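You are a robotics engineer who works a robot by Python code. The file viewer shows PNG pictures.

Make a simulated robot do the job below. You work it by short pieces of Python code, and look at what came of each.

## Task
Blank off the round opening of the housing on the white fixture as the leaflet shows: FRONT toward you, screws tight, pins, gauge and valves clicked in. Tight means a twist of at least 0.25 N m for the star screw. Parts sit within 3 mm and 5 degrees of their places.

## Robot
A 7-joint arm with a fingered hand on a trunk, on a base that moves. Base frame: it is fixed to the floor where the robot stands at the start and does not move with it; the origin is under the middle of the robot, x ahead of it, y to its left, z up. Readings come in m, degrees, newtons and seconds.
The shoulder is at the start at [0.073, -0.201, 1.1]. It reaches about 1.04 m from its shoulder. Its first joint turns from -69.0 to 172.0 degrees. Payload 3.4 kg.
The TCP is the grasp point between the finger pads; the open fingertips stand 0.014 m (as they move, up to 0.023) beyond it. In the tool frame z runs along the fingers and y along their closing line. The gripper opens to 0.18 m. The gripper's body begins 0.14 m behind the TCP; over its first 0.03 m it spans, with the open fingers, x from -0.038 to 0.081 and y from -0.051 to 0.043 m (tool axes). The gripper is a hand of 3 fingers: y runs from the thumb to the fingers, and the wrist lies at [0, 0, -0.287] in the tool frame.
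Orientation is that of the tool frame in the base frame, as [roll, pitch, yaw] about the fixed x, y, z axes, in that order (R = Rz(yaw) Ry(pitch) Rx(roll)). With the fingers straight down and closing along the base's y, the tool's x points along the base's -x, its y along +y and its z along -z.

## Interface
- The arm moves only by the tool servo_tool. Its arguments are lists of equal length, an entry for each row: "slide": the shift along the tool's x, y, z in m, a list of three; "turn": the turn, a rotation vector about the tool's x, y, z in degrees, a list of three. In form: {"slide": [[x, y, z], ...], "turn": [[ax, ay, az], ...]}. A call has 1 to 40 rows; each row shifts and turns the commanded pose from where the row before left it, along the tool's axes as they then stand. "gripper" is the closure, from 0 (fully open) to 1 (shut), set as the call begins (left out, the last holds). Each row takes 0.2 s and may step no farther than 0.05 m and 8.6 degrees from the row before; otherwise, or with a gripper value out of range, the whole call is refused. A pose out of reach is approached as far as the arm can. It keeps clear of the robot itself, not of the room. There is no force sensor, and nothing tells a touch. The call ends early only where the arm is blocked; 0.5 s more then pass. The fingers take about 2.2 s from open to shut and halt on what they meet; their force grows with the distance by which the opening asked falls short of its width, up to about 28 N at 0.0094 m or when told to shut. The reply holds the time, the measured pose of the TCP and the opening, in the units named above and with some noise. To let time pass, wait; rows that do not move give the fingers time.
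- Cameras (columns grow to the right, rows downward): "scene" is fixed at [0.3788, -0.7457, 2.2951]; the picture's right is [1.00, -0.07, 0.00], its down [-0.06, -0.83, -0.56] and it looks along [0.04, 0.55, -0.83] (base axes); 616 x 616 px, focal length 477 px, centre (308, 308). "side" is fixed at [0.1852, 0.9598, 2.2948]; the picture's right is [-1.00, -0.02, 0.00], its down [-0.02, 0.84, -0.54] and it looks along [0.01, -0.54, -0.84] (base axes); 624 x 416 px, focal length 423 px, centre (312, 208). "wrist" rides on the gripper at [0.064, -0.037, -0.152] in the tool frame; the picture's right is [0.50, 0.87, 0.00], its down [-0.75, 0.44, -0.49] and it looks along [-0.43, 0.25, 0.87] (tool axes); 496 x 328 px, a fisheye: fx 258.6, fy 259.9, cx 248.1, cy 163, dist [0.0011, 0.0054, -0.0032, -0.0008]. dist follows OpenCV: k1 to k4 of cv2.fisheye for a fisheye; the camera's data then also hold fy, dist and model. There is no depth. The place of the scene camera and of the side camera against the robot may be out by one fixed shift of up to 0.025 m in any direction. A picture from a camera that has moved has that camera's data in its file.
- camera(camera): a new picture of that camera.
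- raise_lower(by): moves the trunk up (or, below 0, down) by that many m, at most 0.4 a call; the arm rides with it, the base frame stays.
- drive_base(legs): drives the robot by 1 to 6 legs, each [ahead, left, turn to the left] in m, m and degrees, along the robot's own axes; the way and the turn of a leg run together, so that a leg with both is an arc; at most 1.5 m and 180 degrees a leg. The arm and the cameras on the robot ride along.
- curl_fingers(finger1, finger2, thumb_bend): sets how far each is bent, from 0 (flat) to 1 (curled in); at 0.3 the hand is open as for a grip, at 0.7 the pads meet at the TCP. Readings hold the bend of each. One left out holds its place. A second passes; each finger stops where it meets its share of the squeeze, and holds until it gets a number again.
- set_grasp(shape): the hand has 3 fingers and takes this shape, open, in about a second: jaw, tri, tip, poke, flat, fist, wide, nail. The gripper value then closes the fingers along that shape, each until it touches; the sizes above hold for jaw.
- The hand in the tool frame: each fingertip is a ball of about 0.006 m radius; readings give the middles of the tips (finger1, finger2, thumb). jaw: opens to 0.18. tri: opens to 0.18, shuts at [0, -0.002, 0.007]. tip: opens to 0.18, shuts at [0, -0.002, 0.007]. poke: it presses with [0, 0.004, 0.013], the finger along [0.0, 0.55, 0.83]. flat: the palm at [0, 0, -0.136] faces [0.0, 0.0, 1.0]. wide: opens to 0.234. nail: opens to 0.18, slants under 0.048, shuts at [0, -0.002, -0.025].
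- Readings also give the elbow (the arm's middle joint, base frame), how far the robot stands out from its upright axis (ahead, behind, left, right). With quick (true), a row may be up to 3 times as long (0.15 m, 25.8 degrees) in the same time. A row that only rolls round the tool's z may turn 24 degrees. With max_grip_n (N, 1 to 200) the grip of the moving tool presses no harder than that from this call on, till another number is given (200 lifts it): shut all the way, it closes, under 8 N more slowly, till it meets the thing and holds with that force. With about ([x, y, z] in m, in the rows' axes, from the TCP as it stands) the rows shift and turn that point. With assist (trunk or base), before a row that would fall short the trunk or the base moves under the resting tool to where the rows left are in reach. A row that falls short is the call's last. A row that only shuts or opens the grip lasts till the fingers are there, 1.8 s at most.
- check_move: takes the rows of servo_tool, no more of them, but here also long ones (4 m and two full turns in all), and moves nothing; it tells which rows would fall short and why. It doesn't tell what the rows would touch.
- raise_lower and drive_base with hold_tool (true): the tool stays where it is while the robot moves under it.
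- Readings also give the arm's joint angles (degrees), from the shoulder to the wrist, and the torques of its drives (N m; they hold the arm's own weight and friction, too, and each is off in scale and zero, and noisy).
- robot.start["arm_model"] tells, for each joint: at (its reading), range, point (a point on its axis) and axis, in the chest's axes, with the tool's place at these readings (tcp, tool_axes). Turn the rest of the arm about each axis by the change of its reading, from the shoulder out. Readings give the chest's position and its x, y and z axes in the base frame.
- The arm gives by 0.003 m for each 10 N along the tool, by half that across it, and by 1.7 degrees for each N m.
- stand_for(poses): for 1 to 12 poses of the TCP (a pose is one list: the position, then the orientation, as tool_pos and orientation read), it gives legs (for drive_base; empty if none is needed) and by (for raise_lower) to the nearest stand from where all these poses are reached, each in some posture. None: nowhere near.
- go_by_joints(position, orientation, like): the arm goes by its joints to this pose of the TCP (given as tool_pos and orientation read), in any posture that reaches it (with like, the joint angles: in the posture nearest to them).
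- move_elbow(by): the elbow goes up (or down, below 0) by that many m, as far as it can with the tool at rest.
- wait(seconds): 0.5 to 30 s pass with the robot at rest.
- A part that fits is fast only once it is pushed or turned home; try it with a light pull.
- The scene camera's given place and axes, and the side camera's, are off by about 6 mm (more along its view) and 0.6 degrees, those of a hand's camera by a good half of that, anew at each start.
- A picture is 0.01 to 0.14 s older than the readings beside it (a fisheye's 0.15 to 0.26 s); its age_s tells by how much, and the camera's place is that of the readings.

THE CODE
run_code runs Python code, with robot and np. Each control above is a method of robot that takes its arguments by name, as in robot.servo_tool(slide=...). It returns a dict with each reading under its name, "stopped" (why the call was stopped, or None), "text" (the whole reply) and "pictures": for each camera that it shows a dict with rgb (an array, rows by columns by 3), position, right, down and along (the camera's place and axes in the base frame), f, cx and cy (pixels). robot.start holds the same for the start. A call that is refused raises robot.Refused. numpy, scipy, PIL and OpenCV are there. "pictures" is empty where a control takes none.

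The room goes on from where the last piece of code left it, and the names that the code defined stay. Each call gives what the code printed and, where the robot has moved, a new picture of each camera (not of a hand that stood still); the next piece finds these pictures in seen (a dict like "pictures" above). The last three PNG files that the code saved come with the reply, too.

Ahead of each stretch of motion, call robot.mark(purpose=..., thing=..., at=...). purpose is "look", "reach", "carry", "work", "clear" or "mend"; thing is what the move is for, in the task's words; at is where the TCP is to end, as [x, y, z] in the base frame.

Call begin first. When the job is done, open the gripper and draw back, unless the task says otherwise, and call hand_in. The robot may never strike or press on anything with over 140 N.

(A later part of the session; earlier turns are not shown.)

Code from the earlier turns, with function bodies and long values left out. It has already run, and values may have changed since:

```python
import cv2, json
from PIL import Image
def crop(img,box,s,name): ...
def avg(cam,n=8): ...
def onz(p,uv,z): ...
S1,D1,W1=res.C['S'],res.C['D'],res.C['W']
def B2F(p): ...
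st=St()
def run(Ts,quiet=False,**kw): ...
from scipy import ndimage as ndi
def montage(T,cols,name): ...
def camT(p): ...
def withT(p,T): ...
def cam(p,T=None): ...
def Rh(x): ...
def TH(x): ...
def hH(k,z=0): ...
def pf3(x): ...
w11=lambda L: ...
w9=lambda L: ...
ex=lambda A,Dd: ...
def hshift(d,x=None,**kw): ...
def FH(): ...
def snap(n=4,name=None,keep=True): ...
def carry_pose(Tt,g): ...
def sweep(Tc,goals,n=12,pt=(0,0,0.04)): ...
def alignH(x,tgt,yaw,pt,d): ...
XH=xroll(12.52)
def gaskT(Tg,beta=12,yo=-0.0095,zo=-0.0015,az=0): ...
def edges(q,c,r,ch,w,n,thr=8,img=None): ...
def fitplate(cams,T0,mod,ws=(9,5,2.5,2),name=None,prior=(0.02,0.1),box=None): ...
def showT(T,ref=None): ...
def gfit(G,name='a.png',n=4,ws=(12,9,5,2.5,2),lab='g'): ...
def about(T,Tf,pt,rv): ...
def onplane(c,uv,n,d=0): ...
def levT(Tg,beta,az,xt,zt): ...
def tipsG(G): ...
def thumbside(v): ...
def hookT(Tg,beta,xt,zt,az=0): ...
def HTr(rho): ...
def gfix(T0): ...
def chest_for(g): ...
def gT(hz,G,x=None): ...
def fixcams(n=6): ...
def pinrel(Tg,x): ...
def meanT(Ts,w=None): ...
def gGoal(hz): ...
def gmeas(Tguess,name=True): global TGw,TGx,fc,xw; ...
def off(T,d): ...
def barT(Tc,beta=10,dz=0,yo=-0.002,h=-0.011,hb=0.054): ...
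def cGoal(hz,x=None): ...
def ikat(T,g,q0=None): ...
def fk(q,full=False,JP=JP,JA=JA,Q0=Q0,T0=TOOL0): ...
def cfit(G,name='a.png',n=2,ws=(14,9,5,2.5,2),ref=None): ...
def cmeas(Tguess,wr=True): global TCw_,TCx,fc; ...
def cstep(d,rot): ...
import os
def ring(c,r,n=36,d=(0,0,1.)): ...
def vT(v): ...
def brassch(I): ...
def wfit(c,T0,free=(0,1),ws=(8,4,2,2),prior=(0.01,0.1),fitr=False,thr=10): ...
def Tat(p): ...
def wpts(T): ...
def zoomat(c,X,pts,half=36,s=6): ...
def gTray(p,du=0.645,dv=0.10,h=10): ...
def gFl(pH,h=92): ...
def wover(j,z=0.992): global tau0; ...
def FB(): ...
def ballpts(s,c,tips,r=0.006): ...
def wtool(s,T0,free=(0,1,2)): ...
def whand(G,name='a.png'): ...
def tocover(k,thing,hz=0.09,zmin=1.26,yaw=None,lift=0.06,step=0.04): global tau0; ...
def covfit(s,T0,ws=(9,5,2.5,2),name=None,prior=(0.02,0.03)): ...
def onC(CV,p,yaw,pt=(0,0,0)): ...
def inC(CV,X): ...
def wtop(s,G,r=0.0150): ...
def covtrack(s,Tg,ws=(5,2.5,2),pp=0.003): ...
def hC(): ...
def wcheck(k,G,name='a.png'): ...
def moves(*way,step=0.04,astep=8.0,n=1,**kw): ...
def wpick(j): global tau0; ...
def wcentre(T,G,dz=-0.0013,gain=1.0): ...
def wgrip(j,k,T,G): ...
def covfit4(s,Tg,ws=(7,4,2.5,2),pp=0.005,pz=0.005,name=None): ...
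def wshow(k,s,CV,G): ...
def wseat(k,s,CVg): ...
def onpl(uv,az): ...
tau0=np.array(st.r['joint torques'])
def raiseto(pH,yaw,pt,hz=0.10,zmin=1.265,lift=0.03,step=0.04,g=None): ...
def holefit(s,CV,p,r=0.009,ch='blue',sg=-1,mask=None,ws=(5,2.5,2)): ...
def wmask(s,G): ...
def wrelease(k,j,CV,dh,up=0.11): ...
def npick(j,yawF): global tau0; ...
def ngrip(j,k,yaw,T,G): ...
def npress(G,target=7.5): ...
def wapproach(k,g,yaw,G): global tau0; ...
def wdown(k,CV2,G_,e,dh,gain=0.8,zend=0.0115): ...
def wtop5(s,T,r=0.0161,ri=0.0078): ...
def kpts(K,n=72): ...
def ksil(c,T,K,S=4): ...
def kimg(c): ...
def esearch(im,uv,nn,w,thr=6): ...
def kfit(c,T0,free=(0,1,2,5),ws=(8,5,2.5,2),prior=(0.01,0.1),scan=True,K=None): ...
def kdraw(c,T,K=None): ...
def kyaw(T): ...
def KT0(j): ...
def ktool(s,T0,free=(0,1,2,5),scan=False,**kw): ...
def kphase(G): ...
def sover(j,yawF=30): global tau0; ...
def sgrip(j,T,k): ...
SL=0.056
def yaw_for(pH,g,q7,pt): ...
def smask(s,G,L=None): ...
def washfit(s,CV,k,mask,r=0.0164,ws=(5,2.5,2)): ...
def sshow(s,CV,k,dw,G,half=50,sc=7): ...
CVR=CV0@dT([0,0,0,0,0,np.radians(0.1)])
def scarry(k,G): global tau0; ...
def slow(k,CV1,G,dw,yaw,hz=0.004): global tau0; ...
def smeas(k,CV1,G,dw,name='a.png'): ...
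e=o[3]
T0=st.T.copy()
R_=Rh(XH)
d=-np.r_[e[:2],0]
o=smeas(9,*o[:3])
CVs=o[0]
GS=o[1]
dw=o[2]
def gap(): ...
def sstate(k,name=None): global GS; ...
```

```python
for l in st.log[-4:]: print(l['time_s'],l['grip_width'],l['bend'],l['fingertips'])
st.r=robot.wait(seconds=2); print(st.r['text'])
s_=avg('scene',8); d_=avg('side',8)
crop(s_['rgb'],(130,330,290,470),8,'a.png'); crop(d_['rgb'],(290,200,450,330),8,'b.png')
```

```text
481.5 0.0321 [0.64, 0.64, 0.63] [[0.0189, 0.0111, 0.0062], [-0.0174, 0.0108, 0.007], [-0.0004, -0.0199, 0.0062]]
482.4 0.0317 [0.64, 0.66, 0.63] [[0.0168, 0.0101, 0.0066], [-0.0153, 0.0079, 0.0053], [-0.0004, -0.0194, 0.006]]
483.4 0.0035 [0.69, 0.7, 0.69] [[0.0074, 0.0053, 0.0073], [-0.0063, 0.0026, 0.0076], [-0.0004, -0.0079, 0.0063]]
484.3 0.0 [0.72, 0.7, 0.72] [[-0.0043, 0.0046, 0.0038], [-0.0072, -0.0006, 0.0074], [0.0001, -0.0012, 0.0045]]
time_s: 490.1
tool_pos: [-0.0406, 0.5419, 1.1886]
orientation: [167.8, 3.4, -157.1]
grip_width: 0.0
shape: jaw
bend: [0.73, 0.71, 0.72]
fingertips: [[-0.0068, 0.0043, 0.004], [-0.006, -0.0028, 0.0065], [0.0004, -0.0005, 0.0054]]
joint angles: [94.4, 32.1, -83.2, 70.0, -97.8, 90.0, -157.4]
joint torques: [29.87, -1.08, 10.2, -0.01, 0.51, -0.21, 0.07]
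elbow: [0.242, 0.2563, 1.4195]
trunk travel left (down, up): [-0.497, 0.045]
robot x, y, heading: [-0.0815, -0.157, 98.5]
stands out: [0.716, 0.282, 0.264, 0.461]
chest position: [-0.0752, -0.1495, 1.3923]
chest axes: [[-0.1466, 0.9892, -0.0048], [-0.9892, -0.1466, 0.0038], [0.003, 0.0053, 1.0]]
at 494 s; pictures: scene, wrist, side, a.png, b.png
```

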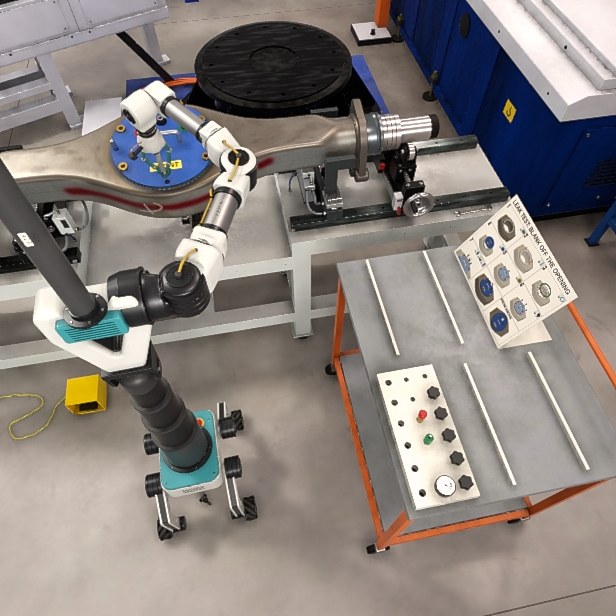

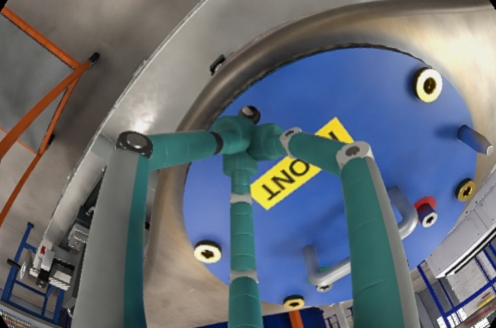

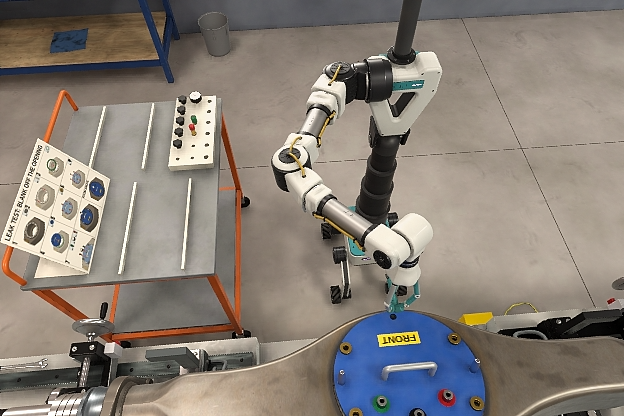

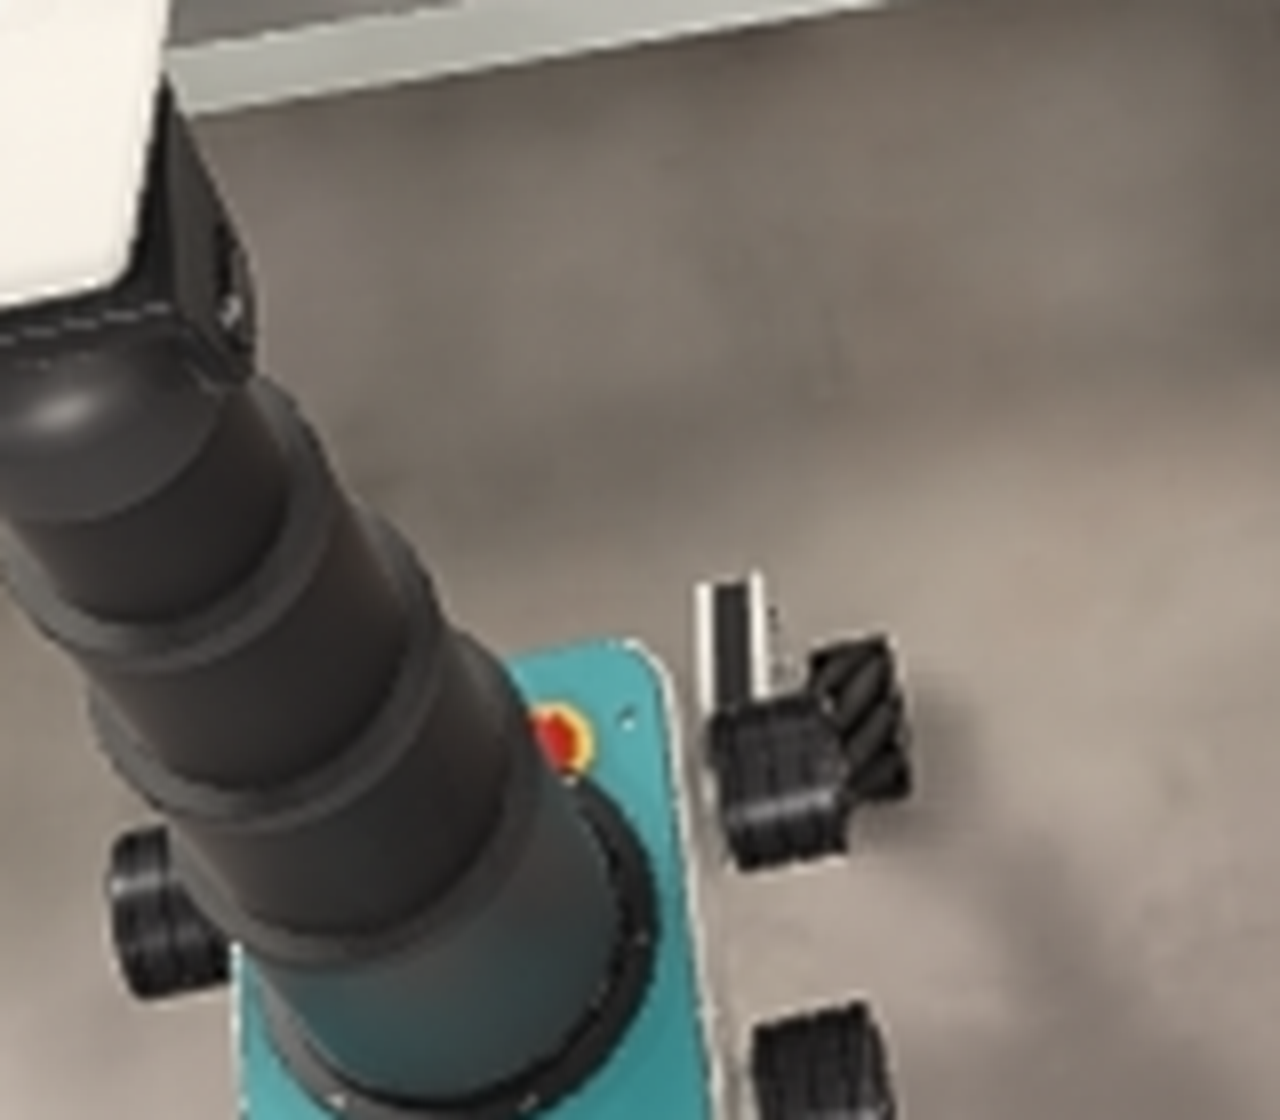

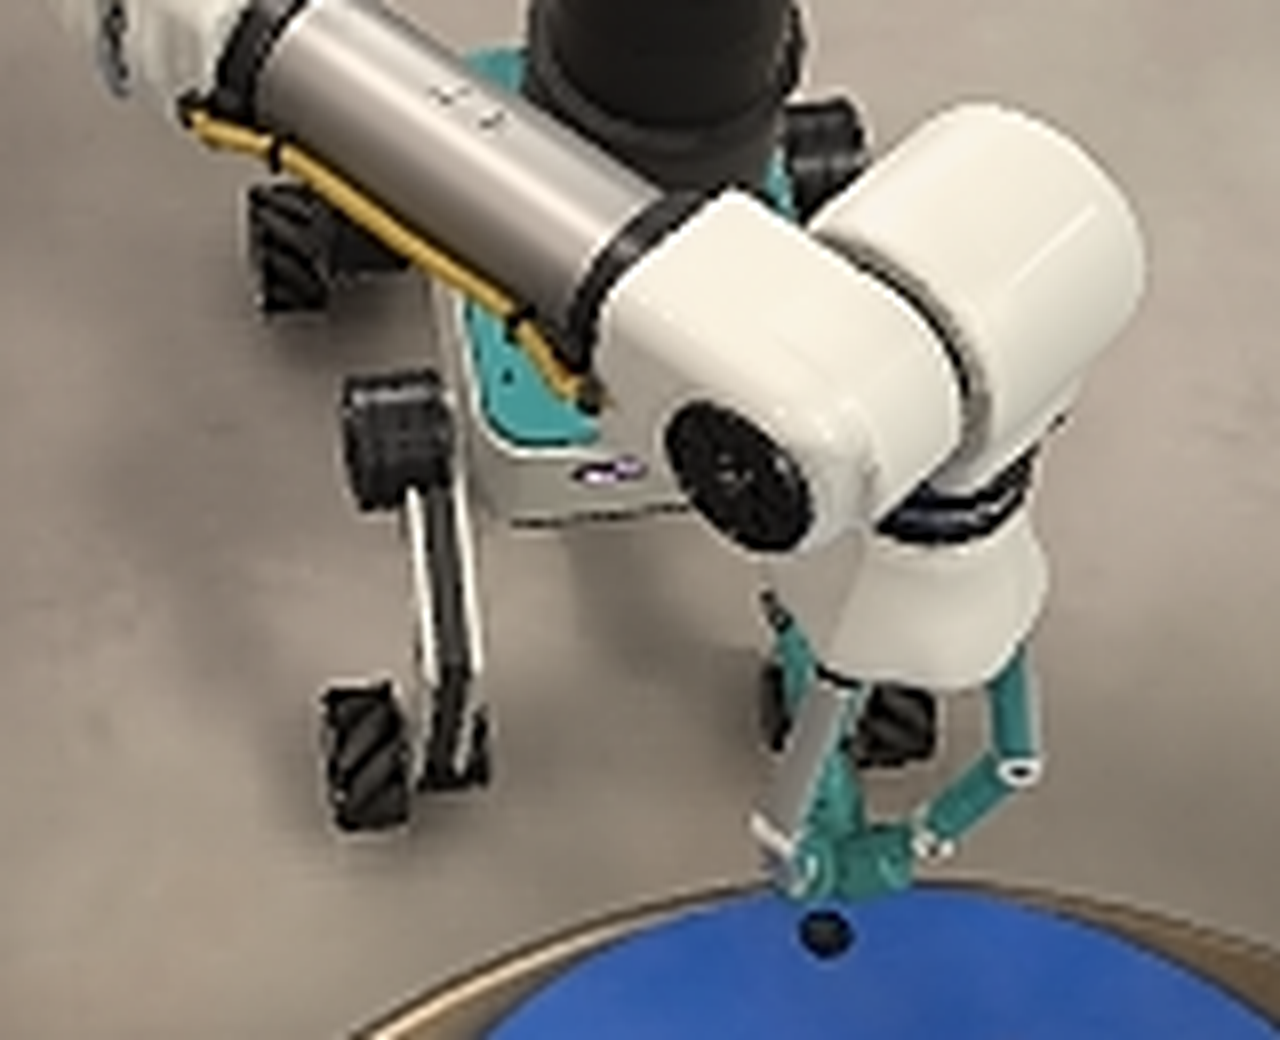

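```python
import glob,re
fs=sorted(glob.glob('pics/*_scene.png'),key=lambda f:int(re.findall(r'(\d+)_',f)[0])); print(fs[-16:])
A=[np.array(Image.open(f).convert('RGB')).astype(float) for f in fs[-16:]]
now=s_['rgb'].astype(float)
for f,a in zip(fs[-16:],A):
    dd=ndi.gaussian_filter(np.abs(a-now).max(-1),0.8); L,n=ndi.label(dd>22); out=[]
    for i in range(1,n+1):
        yy,xx=np.nonzero(L==i)
        if yy.mean()>215 and len(yy)<400: out.append((int(xx.mean()),int(yy.mean()),len(yy)))
    print(f,out[:12])
Image.fromarray(s_['rgb'][200:616,0:420]).resize((1680,1664),Image.LANCZOS).save('a.png')
```

```text
['pics/1803_scene.png', 'pics/1804_scene.png', 'pics/1805_scene.png', 'pics/1819_scene.png', 'pics/1824_scene.png', 'pics/1829_scene.png', 'pics/1835_scene.png', 'pics/1837_scene.png', 'pics/1838_scene.png', 'pics/1839_scene.png', 'pics/1840_scene.png', 'pics/1841_scene.png', 'pics/1842_scene.png', 'pics/1843_scene.png', 'pics/1844_scene.png', 'pics/1853_scene.png']
pics/1803_scene.png [(182, 217, 1), (184, 217, 4), (75, 228, 5), (377, 300, 14), (172, 298, 2), (382, 316, 35), (389, 335, 17), (393, 348, 10), (418, 368, 22), (409, 371, 10), (410, 376, 1), (378, 384, 35)]
pics/1804_scene.png [(184, 217, 4), (75, 229, 4), (376, 297, 6), (172, 298, 1), (378, 303, 10), (382, 315, 29), (386, 324, 2), (389, 335, 16), (393, 348, 9), (415, 369, 43), (378, 384, 34), (474, 394, 34)]
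pics/1805_scene.png [(184, 217, 4), (75, 228, 5), (377, 300, 17), (172, 298, 1), (381, 312, 20), (384, 321, 8), (386, 325, 1), (389, 335, 16), (393, 348, 10), (415, 369, 37), (378, 384, 34), (474, 394, 36)]
pics/1819_scene.png [(12, 237, 2), (207, 242, 1), (206, 243, 2), (211, 243, 5), (443, 245, 2), (176, 249, 1), (226, 249, 1), (195, 252, 2), (222, 254, 6), (183, 266, 180), (176, 257, 1), (165, 278, 50)]
pics/1824_scene.png [(224, 233, 1), (226, 237, 6), (181, 239, 11), (199, 239, 8), (24, 239, 2), (193, 239, 1), (202, 239, 4), (201, 242, 5), (178, 244, 6), (206, 243, 2), (210, 243, 2), (443, 245, 2)]
pics/1829_scene.png [(200, 224, 77), (0, 221, 2), (209, 223, 9), (213, 224, 2), (217, 225, 5), (220, 227, 1), (216, 230, 1), (220, 230, 6), (225, 234, 11), (190, 236, 1), (183, 238, 1), (201, 240, 17)]
pics/1835_scene.png [(73, 341, 1), (232, 381, 28), (188, 404, 81), (205, 499, 204)]
pics/1837_scene.png []
pics/1838_scene.png []
pics/1839_scene.png []
pics/1840_scene.png []
pics/1841_scene.png []
pics/1842_scene.png []
pics/1843_scene.png []
pics/1844_scene.png []
pics/1853_scene.png []
at 494 s; pictures: a.png
```

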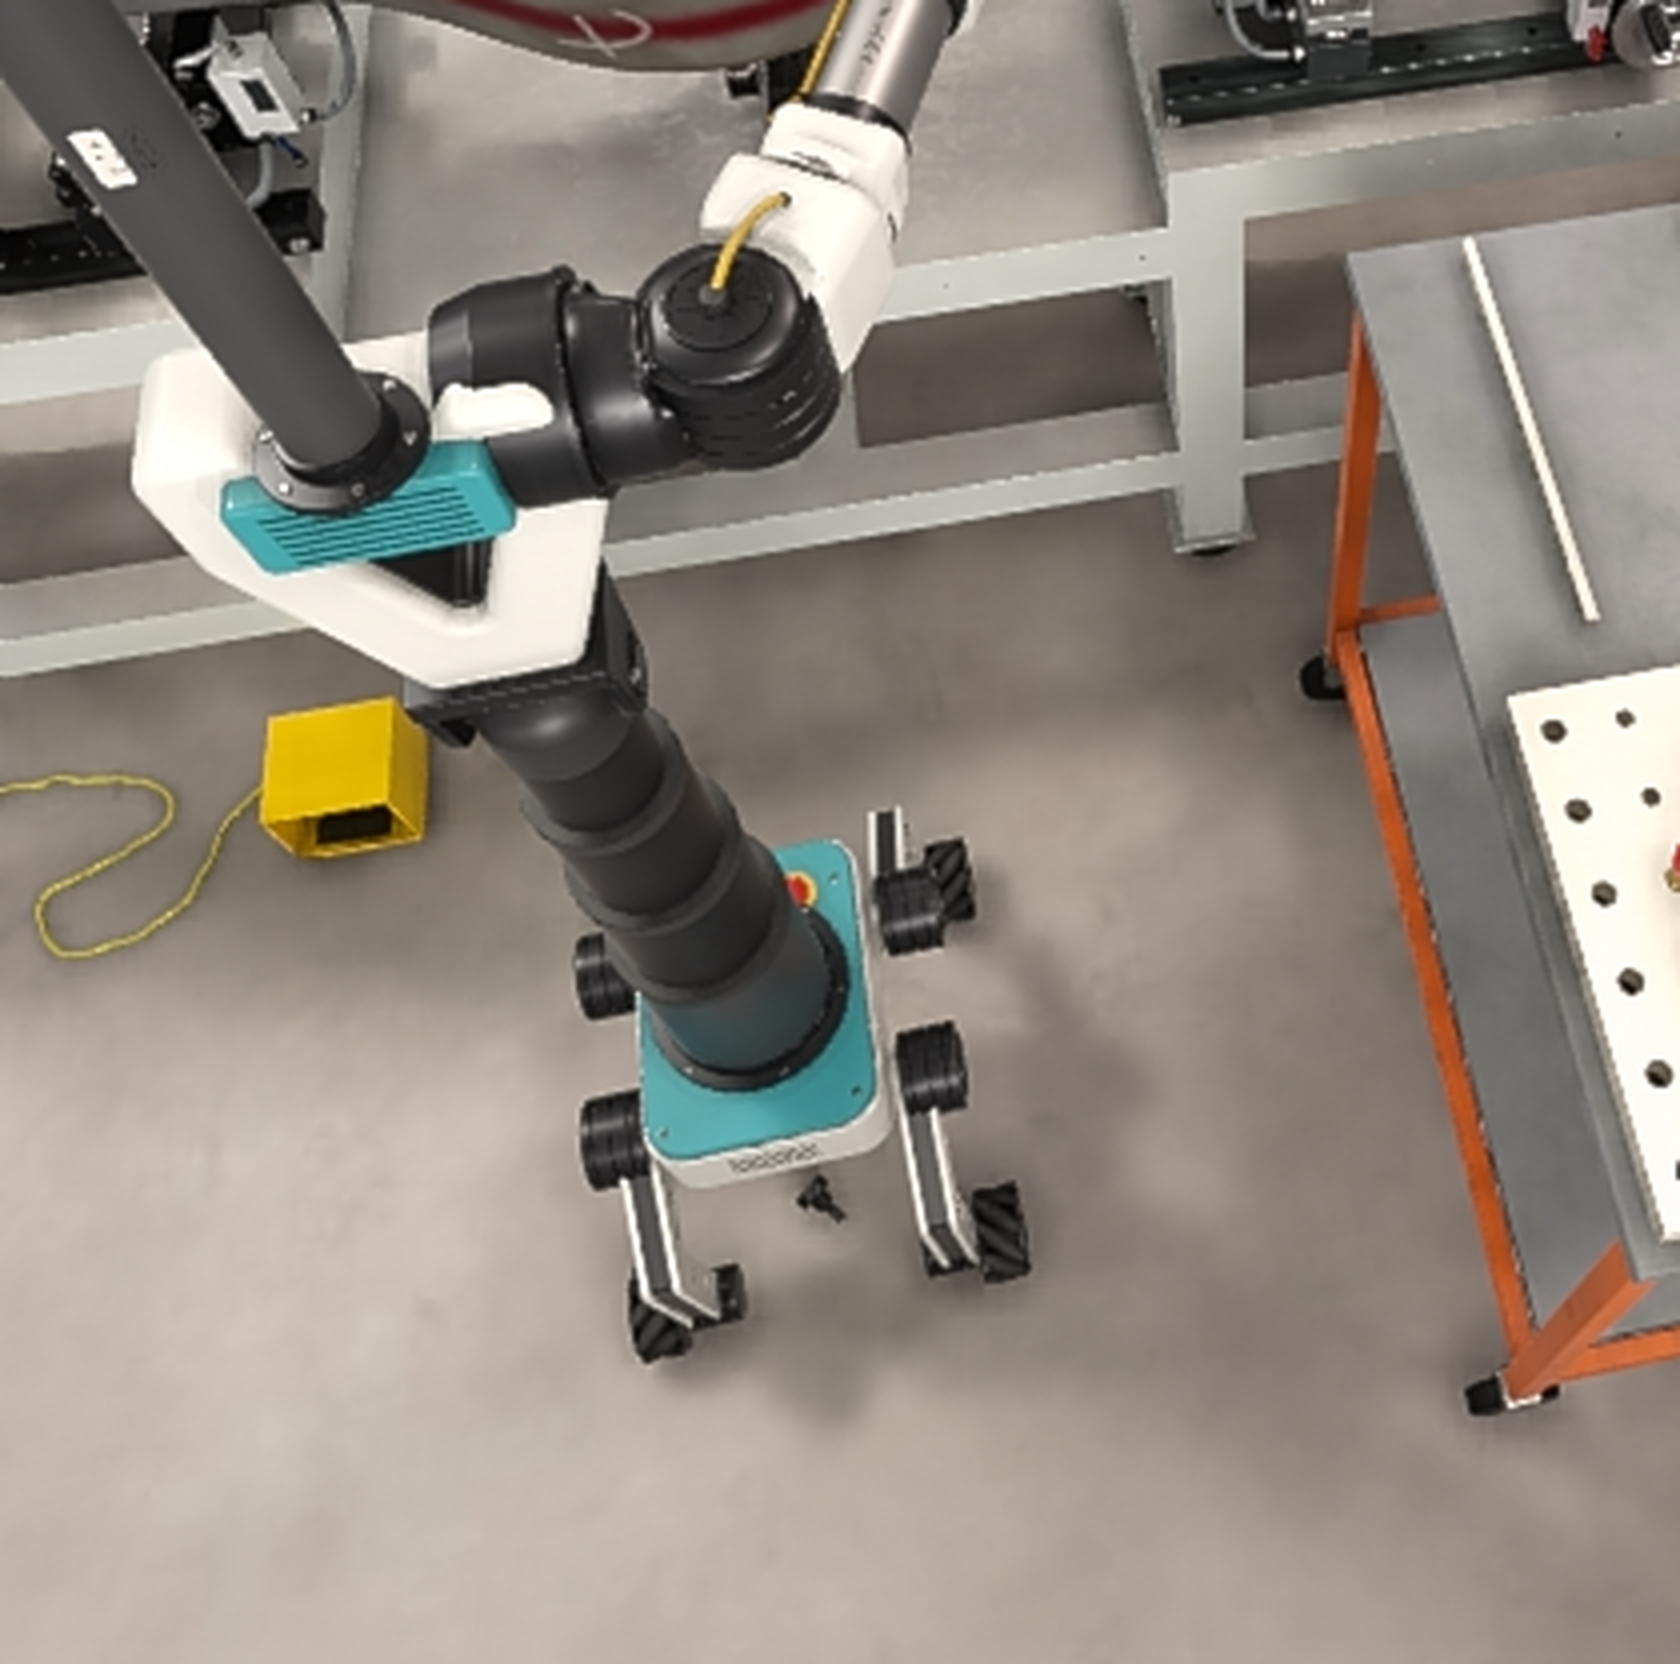

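```python
fs=sorted(glob.glob('pics/*.png'),key=lambda f:int(re.findall(r'(\d+)_',f)[0])); print([f[5:] for f in fs[-32:]])
ld_=lambda f:np.array(Image.open(f).convert('RGB'))
sd=[f for f in fs if 'side' in f and int(re.findall(r'(\d+)_',f)[0])>=1829]
nowd=d_['rgb'].astype(float)
for f in sd:
    a=ld_(f).astype(float); dd=ndi.gaussian_filter(np.abs(a-nowd).max(-1),0.7); L,n=ndi.label(dd>20); out=[]
    for i in range(1,n+1):
        yy,xx=np.nonzero(L==i)
        if len(yy)<400: out.append((int(xx.mean()),int(yy.mean()),len(yy)))
    print(f,out[:12] if len(out)<13 else len(out))
for i in range(3):
    r=robot.camera(camera='side'); print(r['text'][:200])
crop(ld_('pics/1835_scene.png'),(170,360,260,420),10,'a.png')
Image.fromarray(r['pictures']['side']['rgb']).resize((1872,1248),Image.LANCZOS).save('b.png')
```

```text
['1824_scene.png', '1824_wrist.png', '1826_wrist.png', '1827_wrist.png', '1828_wrist.png', '1829_side.png', '1829_wrist.png', '1829_scene.png', '1833_wrist.png', '1834_wrist.png', '1835_wrist.png', '1835_side.png', '1835_scene.png', '1837_scene.png', '1838_scene.png', '1839_scene.png', '1840_scene.png', '1841_scene.png', '1842_scene.png', '1843_scene.png', '1844_scene.png', '1845_side.png', '1846_side.png', '1847_side.png', '1848_side.png', '1849_side.png', '1850_side.png', '1851_side.png', '1852_side.png', '1853_scene.png', '1853_wrist.png', '1853_side.png']
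pics/1829_side.png 60
pics/1835_side.png 66
pics/1845_side.png []
pics/1846_side.png [(318, 143, 1)]
pics/1847_side.png []
pics/1848_side.png []
pics/1849_side.png []
pics/1850_side.png []
pics/1851_side.png []
pics/1852_side.png []
pics/1853_side.png [(357, 61, 2), (318, 143, 1)]
taken
taken
taken
at 495 s; pictures: a.png, b.png
```

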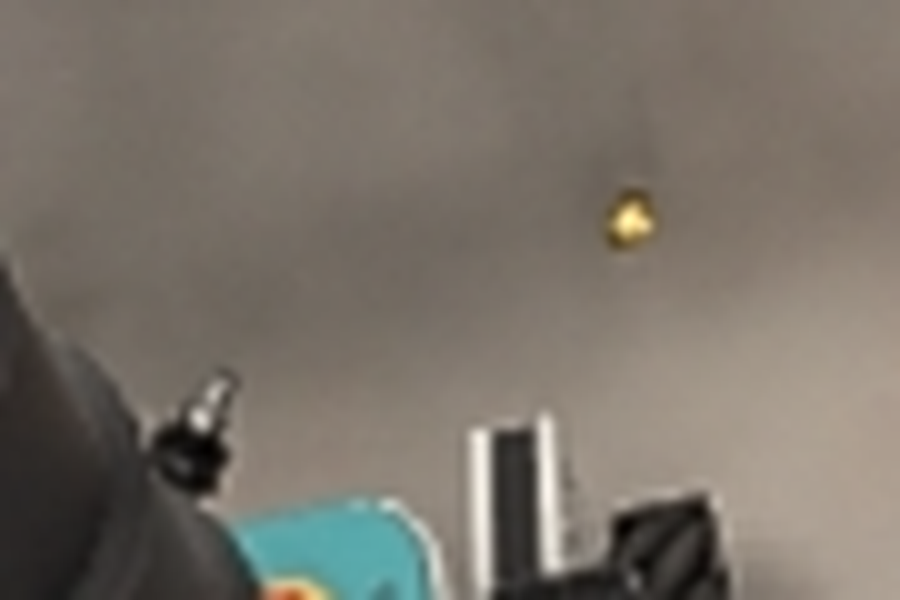

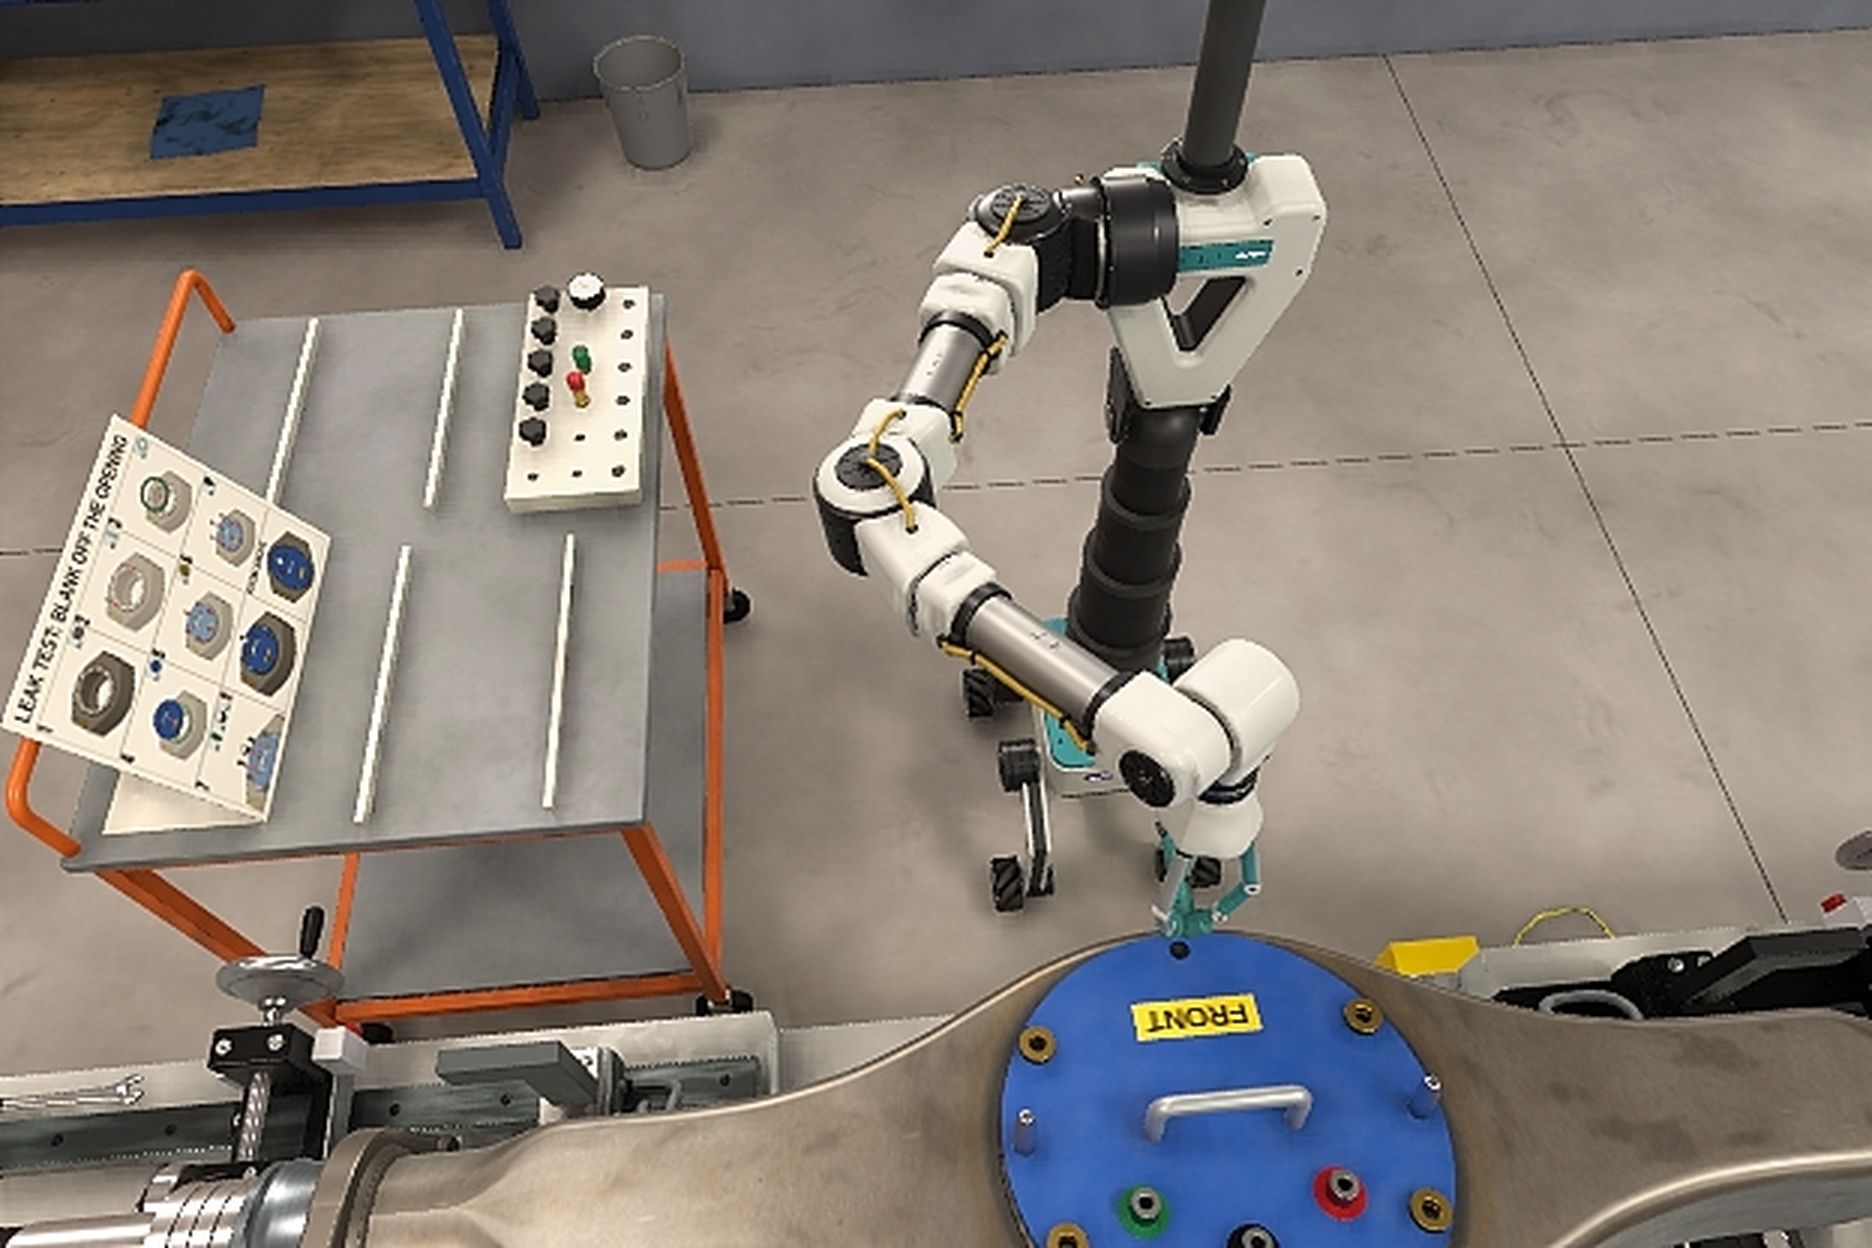

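```python
ref=np.median([ld_(f) for f in sd[2:10]],0).astype(float); trk=[]
def spot(a,ref,box=(150,0,624,200)):
    dd=ndi.gaussian_filter(np.abs(a-ref).max(-1),0.8); x0,y0,x1,y1=box; D=dd[y0:y1,x0:x1]; i=np.unravel_index(D.argmax(),D.shape); return (i[1]+x0,i[0]+y0,round(float(D.max()),1))
ims=[]
for i in range(14):
    r=robot.camera(camera='side'); a=r['pictures']['side']['rgb']; trk.append(spot(a.astype(float),ref))
    if i in(0,6,13): ims.append(cv2.resize(a[0:110,300:460],None,fx=4,fy=4,interpolation=cv2.INTER_CUBIC))
print(trk); montage(ims,1,'a.png')
```

```text
[(np.int64(359), np.int64(59), 77.1), (np.int64(359), np.int64(59), 76.7), (np.int64(359), np.int64(59), 76.5), (np.int64(359), np.int64(59), 76.5), (np.int64(359), np.int64(59), 76.7), (np.int64(359), np.int64(59), 76.9), (np.int64(359), np.int64(59), 77.1), (np.int64(359), np.int64(59), 76.8), (np.int64(359), np.int64(59), 76.2), (np.int64(359), np.int64(59), 77.0), (np.int64(359), np.int64(59), 76.5), (np.int64(359), np.int64(59), 76.8), (np.int64(359), np.int64(59), 76.8), (np.int64(359), np.int64(59), 76.8)]
at 495 s; pictures: a.png
```

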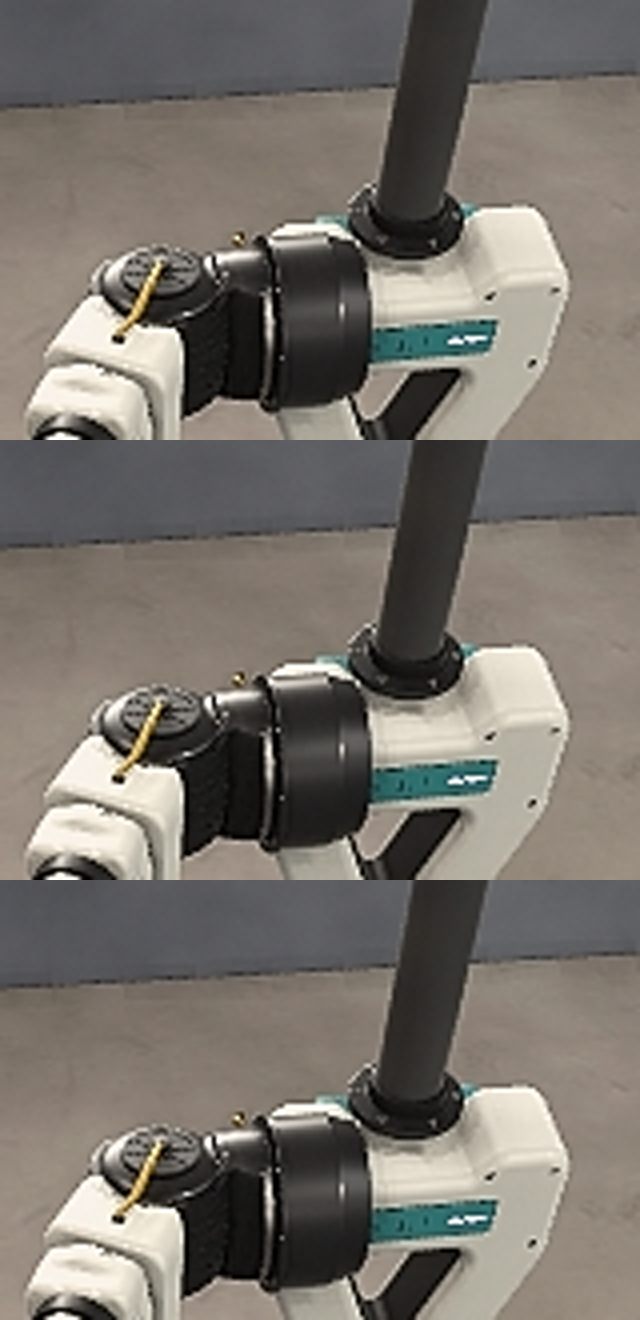

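```python
dD=withT(d_,camT(D1)); dS=withT(s_,camT(S1))
PW=onz(dD,[359.3,59.4],0.012)[0]; PS=onz(dS,[204.5,499],0.015)[0]
print('washer',PW,B2F(PW),'screw',PS,B2F(PS),'base',B2F(st.r['robot x, y, heading'][:2]))
for z in (0.25,0.15,0.10,0.05,0.02,-0.02):
    for P_ in (PW,):
        r=robot.stand_for(poses=[[P_[0],P_[1],z,180,0,0]]); print(z,r['text'][:300])
print(robot.start['text'][:1500])
```

```text
washer [-0.1298 -1.9991  0.012 ] [-0.3821 -2.7088  0.012 ] screw [-0.0785 -0.2741  0.015 ] [-0.1308 -1.0015  0.015 ] base [-0.1202 -0.8848]
0.25 legs: [[-1.2, 0.45, 0.0], [0.0, 0.0, -90.0]]
by: -0.4
0.15 legs: [[-1.2, 0.45, 0.0], [0.0, 0.0, -90.0]]
by: -0.4
0.1 legs: None
by: None
0.05 legs: None
by: None
0.02 legs: None
by: None
-0.02 legs: None
by: None
time_s: 0.0
tool_pos: [0.3465, -0.3955, 1.3047]
orientation: [179.8, -0.2, 180.0]
grip_width: 0.1801
shape: jaw
bend: [0.3, 0.3, 0.3]
fingertips: [[0.0827, 0.0479, 0.0068], [-0.0823, 0.0479, 0.0068], [0.0, -0.0963, 0.0071]]
joint angles: [23.6, 146.5, 3.2, 77.9, -35.5, 115.2, 85.5]
joint torques: [5.28, 17.04, 6.13, -4.34, 0.49, -0.07, 0.09]
elbow: [0.0286, -0.4105, 1.4219]
trunk travel left (down, up): [-0.209, 0.333]
robot x, y, heading: [-0.0012, 0.0031, 0.2]
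stands out: [0.438, 0.272, 0.262, 0.511]
chest position: [0.0553, -0.0053, 1.1037]
chest axes: [[0.9838, 0.0009, -0.1793], [0.0, 1.0, 0.0049], [0.1793, -0.0049, 0.9838]]
at 495 s; pictures: scene, wrist, side
```

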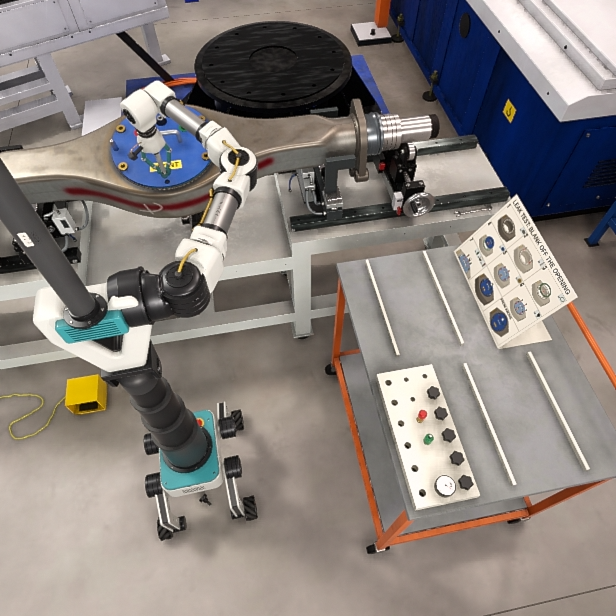

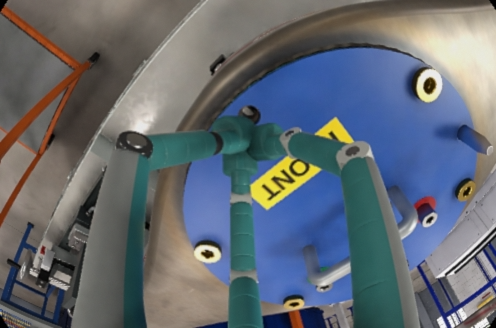

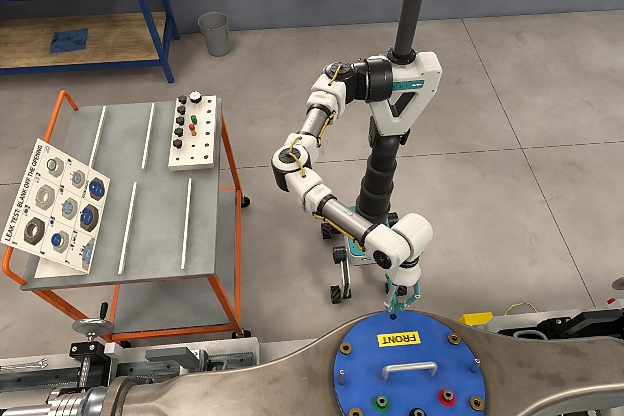

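```python
import json
ims=[]
for n in ('1828_wrist','1833_wrist','1834_wrist'):
    a=ld_('pics/%s.png'%n); a=np.clip(255*(a/255.)**0.7,0,255).astype(np.uint8); ims.append(cv2.resize(a[50:210,160:330],None,fx=4,fy=4,interpolation=cv2.INTER_CUBIC))
montage(ims,3,'a.png')
for l in st.log[-5:]: print(l['time_s'],l['tool_pos'],l['orientation'],l['joint torques'])
```

```text
480.2 [-0.043, 0.5409, 1.2055] [167.9, 3.5, -157.1] [29.88, -0.73, 10.36, 0.09, 0.51, -0.3, 0.07]
481.5 [-0.0394, 0.5395, 1.2018] [168.0, 3.4, -157.2] [29.8, -1.48, 10.59, 0.23, 0.53, -0.27, 0.03]
482.4 [-0.0399, 0.5411, 1.1966] [167.9, 3.5, -157.1] [29.4, -2.44, 10.16, 0.45, 0.72, -0.3, 0.03]
483.4 [-0.0403, 0.5415, 1.1934] [167.8, 3.4, -157.1] [28.0, -1.63, 9.39, -0.46, 0.47, -0.09, 0.02]
484.3 [-0.0398, 0.5423, 1.1949] [167.6, 3.6, -157.1] [21.31, -1.98, 6.22, 0.46, 0.49, 0.47, 0.03]
at 495 s; pictures: none, as the robot has not moved
```

View a.png

```text
The path a.png is not an absolute path, it should start with `/`. Maybe you meant /a.png?
```

```python
montage(ims,3,'b.png'); print(os.getcwd())
```

```text
/workdir/runs/start0
at 495 s; pictures: none, as the robot has not moved
```

```python
montage([cv2.resize(i,None,fx=0.9,fy=0.9,interpolation=cv2.INTER_AREA) for i in ims],3,'b.png')
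```

```text
at 495 s; pictures: b.png
```

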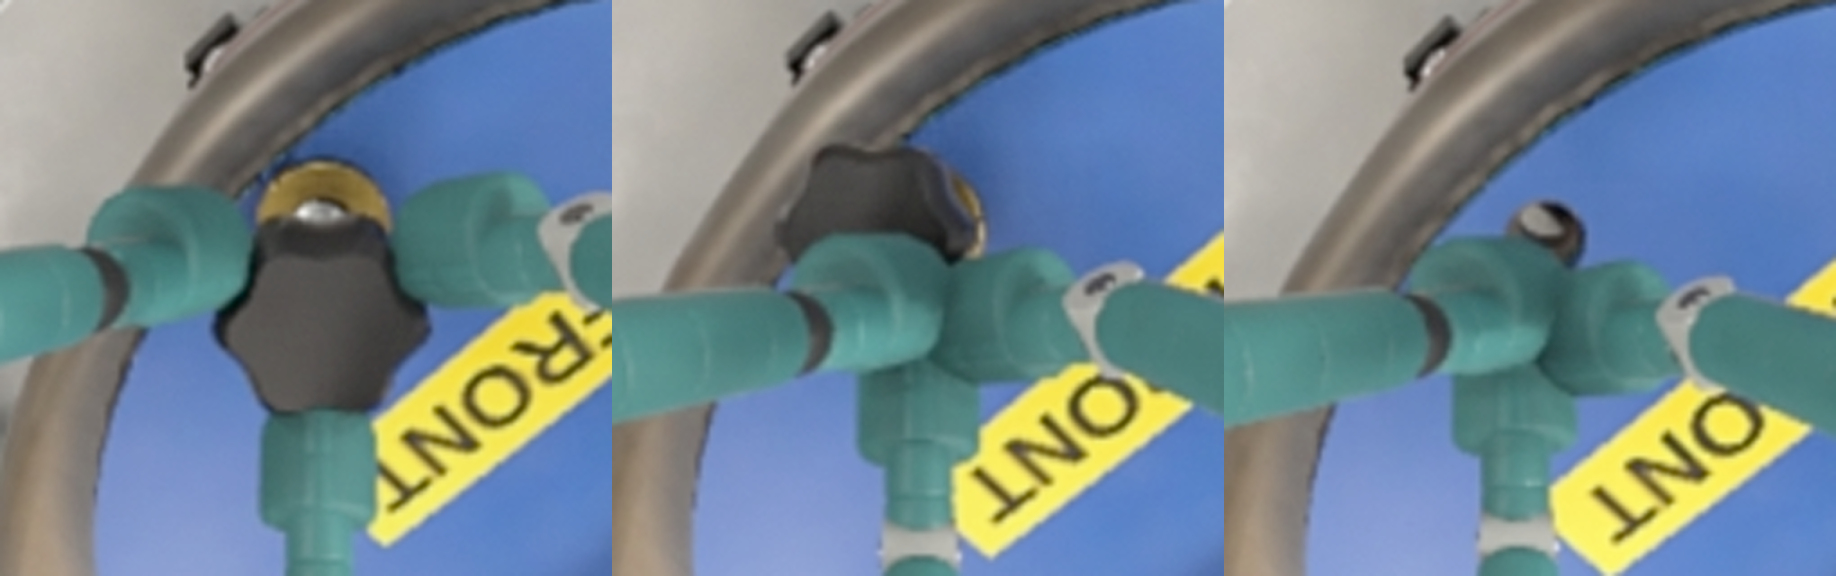

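```python
t0=st.views[63]['rd']['time_s']; t1=st.views[77]['rd']['time_s']
for l in st.log:
    if t0-12<l['time_s']<t1:
        tp=np.array(l['fingertips']); H=(np.linalg.inv(TH(XH))@np.r_[l['tool_pos'],1])[:3]
        print(l['time_s'],'w',l['grip_width'],'rho',np.round(np.hypot(tp[:,0],tp[:,1])*1000,1),'z',np.round(tp[:,2]*1000,1),'tcpH',np.round(H*1000,1),'tau1',l['joint torques'][0])
print([(i,st.views[i]['rd']['time_s']) for i in range(62,77)])
ims=[cv2.resize(st.views[i]['rgb'][70:200,183:313],None,fx=3,fy=3,interpolation=cv2.INTER_CUBIC) for i in range(64,76)]
montage(ims,4,'a.png')
```

```text
126.0 w 0.0303 rho [22.  21.4 22.2] z [7.4 6.5 7.2] tcpH [  661.2 -1051.1    21.8] tau1 24.85
127.1 w 0.0303 rho [22.  21.4 22.2] z [7.4 6.5 7.2] tcpH [  658.4 -1052.6    22.7] tau1 23.62
128.3 w 0.0136 rho [12.8 14.3 12.1] z [7.  7.6 7.2] tcpH [  658.4 -1053.2    22.4] tau1 23.28
131.8 w 0.013 rho [13.4 14.3 10.8] z [6.9 7.6 7.2] tcpH [ 661.9 -845.6  314.4] tau1 26.83
137.7 w 0.0129 rho [12.6 14.3 10.8] z [7.3 6.4 7.2] tcpH [-168.8    1.1   51.4] tau1 26.58
139.2 w 0.0115 rho [12.6 13.8 10.8] z [7.3 7.3 7.2] tcpH [-165.7    0.    42.9] tau1 26.71
139.9 w 0.0114 rho [12.6 13.8 10.8] z [7.3 7.3 7.2] tcpH [-166.6   -0.8   42. ] tau1 26.13
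140.8 w 0.0124 rho [12.6 13.8 10.8] z [7.3 7.3 7.2] tcpH [-168.4    1.    38.6] tau1 25.82
141.7 w 0.0124 rho [12.6 13.8 10.8] z [7.3 7.3 7.2] tcpH [-166.6   -0.9   34.3] tau1 24.66
142.8 w 0.0124 rho [12.6 13.8 10.8] z [7.3 7.3 7.2] tcpH [-167.1    0.3   32.2] tau1 24.67
143.9 w 0.0124 rho [11.3 13.8 10.8] z [7.2 7.3 7.2] tcpH [-167.8   -1.    30.1] tau1 22.39
144.8 w 0.0123 rho [12.8 13.8 10.8] z [7.  7.3 7.2] tcpH [-166.6   -0.8   28.6] tau1 22.01
145.7 w 0.0133 rho [12.7 13.8 10.8] z [7.1 7.3 7.2] tcpH [-166.6    0.    27.9] tau1 20.93
146.6 w 0.0134 rho [13.2 13.8 10.8] z [7.1 7.3 7.2] tcpH [-167.2    0.4   27.4] tau1 19.92
147.5 w 0.0133 rho [13.2 13.8 10.8] z [7.1 7.3 7.2] tcpH [-166.6   -0.2   23.7] tau1 22.14
148.8 w 0.0123 rho [13.2 14.3 10.8] z [7.1 7.2 7.2] tcpH [-166.    -0.4   25. ] tau1 32.08
150.1 w 0.0373 rho [24.9 24.8 24.9] z [7.1 7.3 7.1] tcpH [-166.7    0.3   28. ] tau1 25.41
151.8 w 0.0551 rho [33.9 33.  33.8] z [6.2 6.6 7. ] tcpH [-166.5    1.6  112.9] tau1 26.55
[(62, 131.8), (63, 136.3), (64, 137.7), (65, 139.2), (66, 139.9), (67, 140.8), (68, 141.7), (69, 142.8), (70, 143.9), (71, 144.8), (72, 145.7), (73, 146.6), (74, 147.5), (75, 148.8), (76, 151.8)]
at 495 s; pictures: a.png
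```

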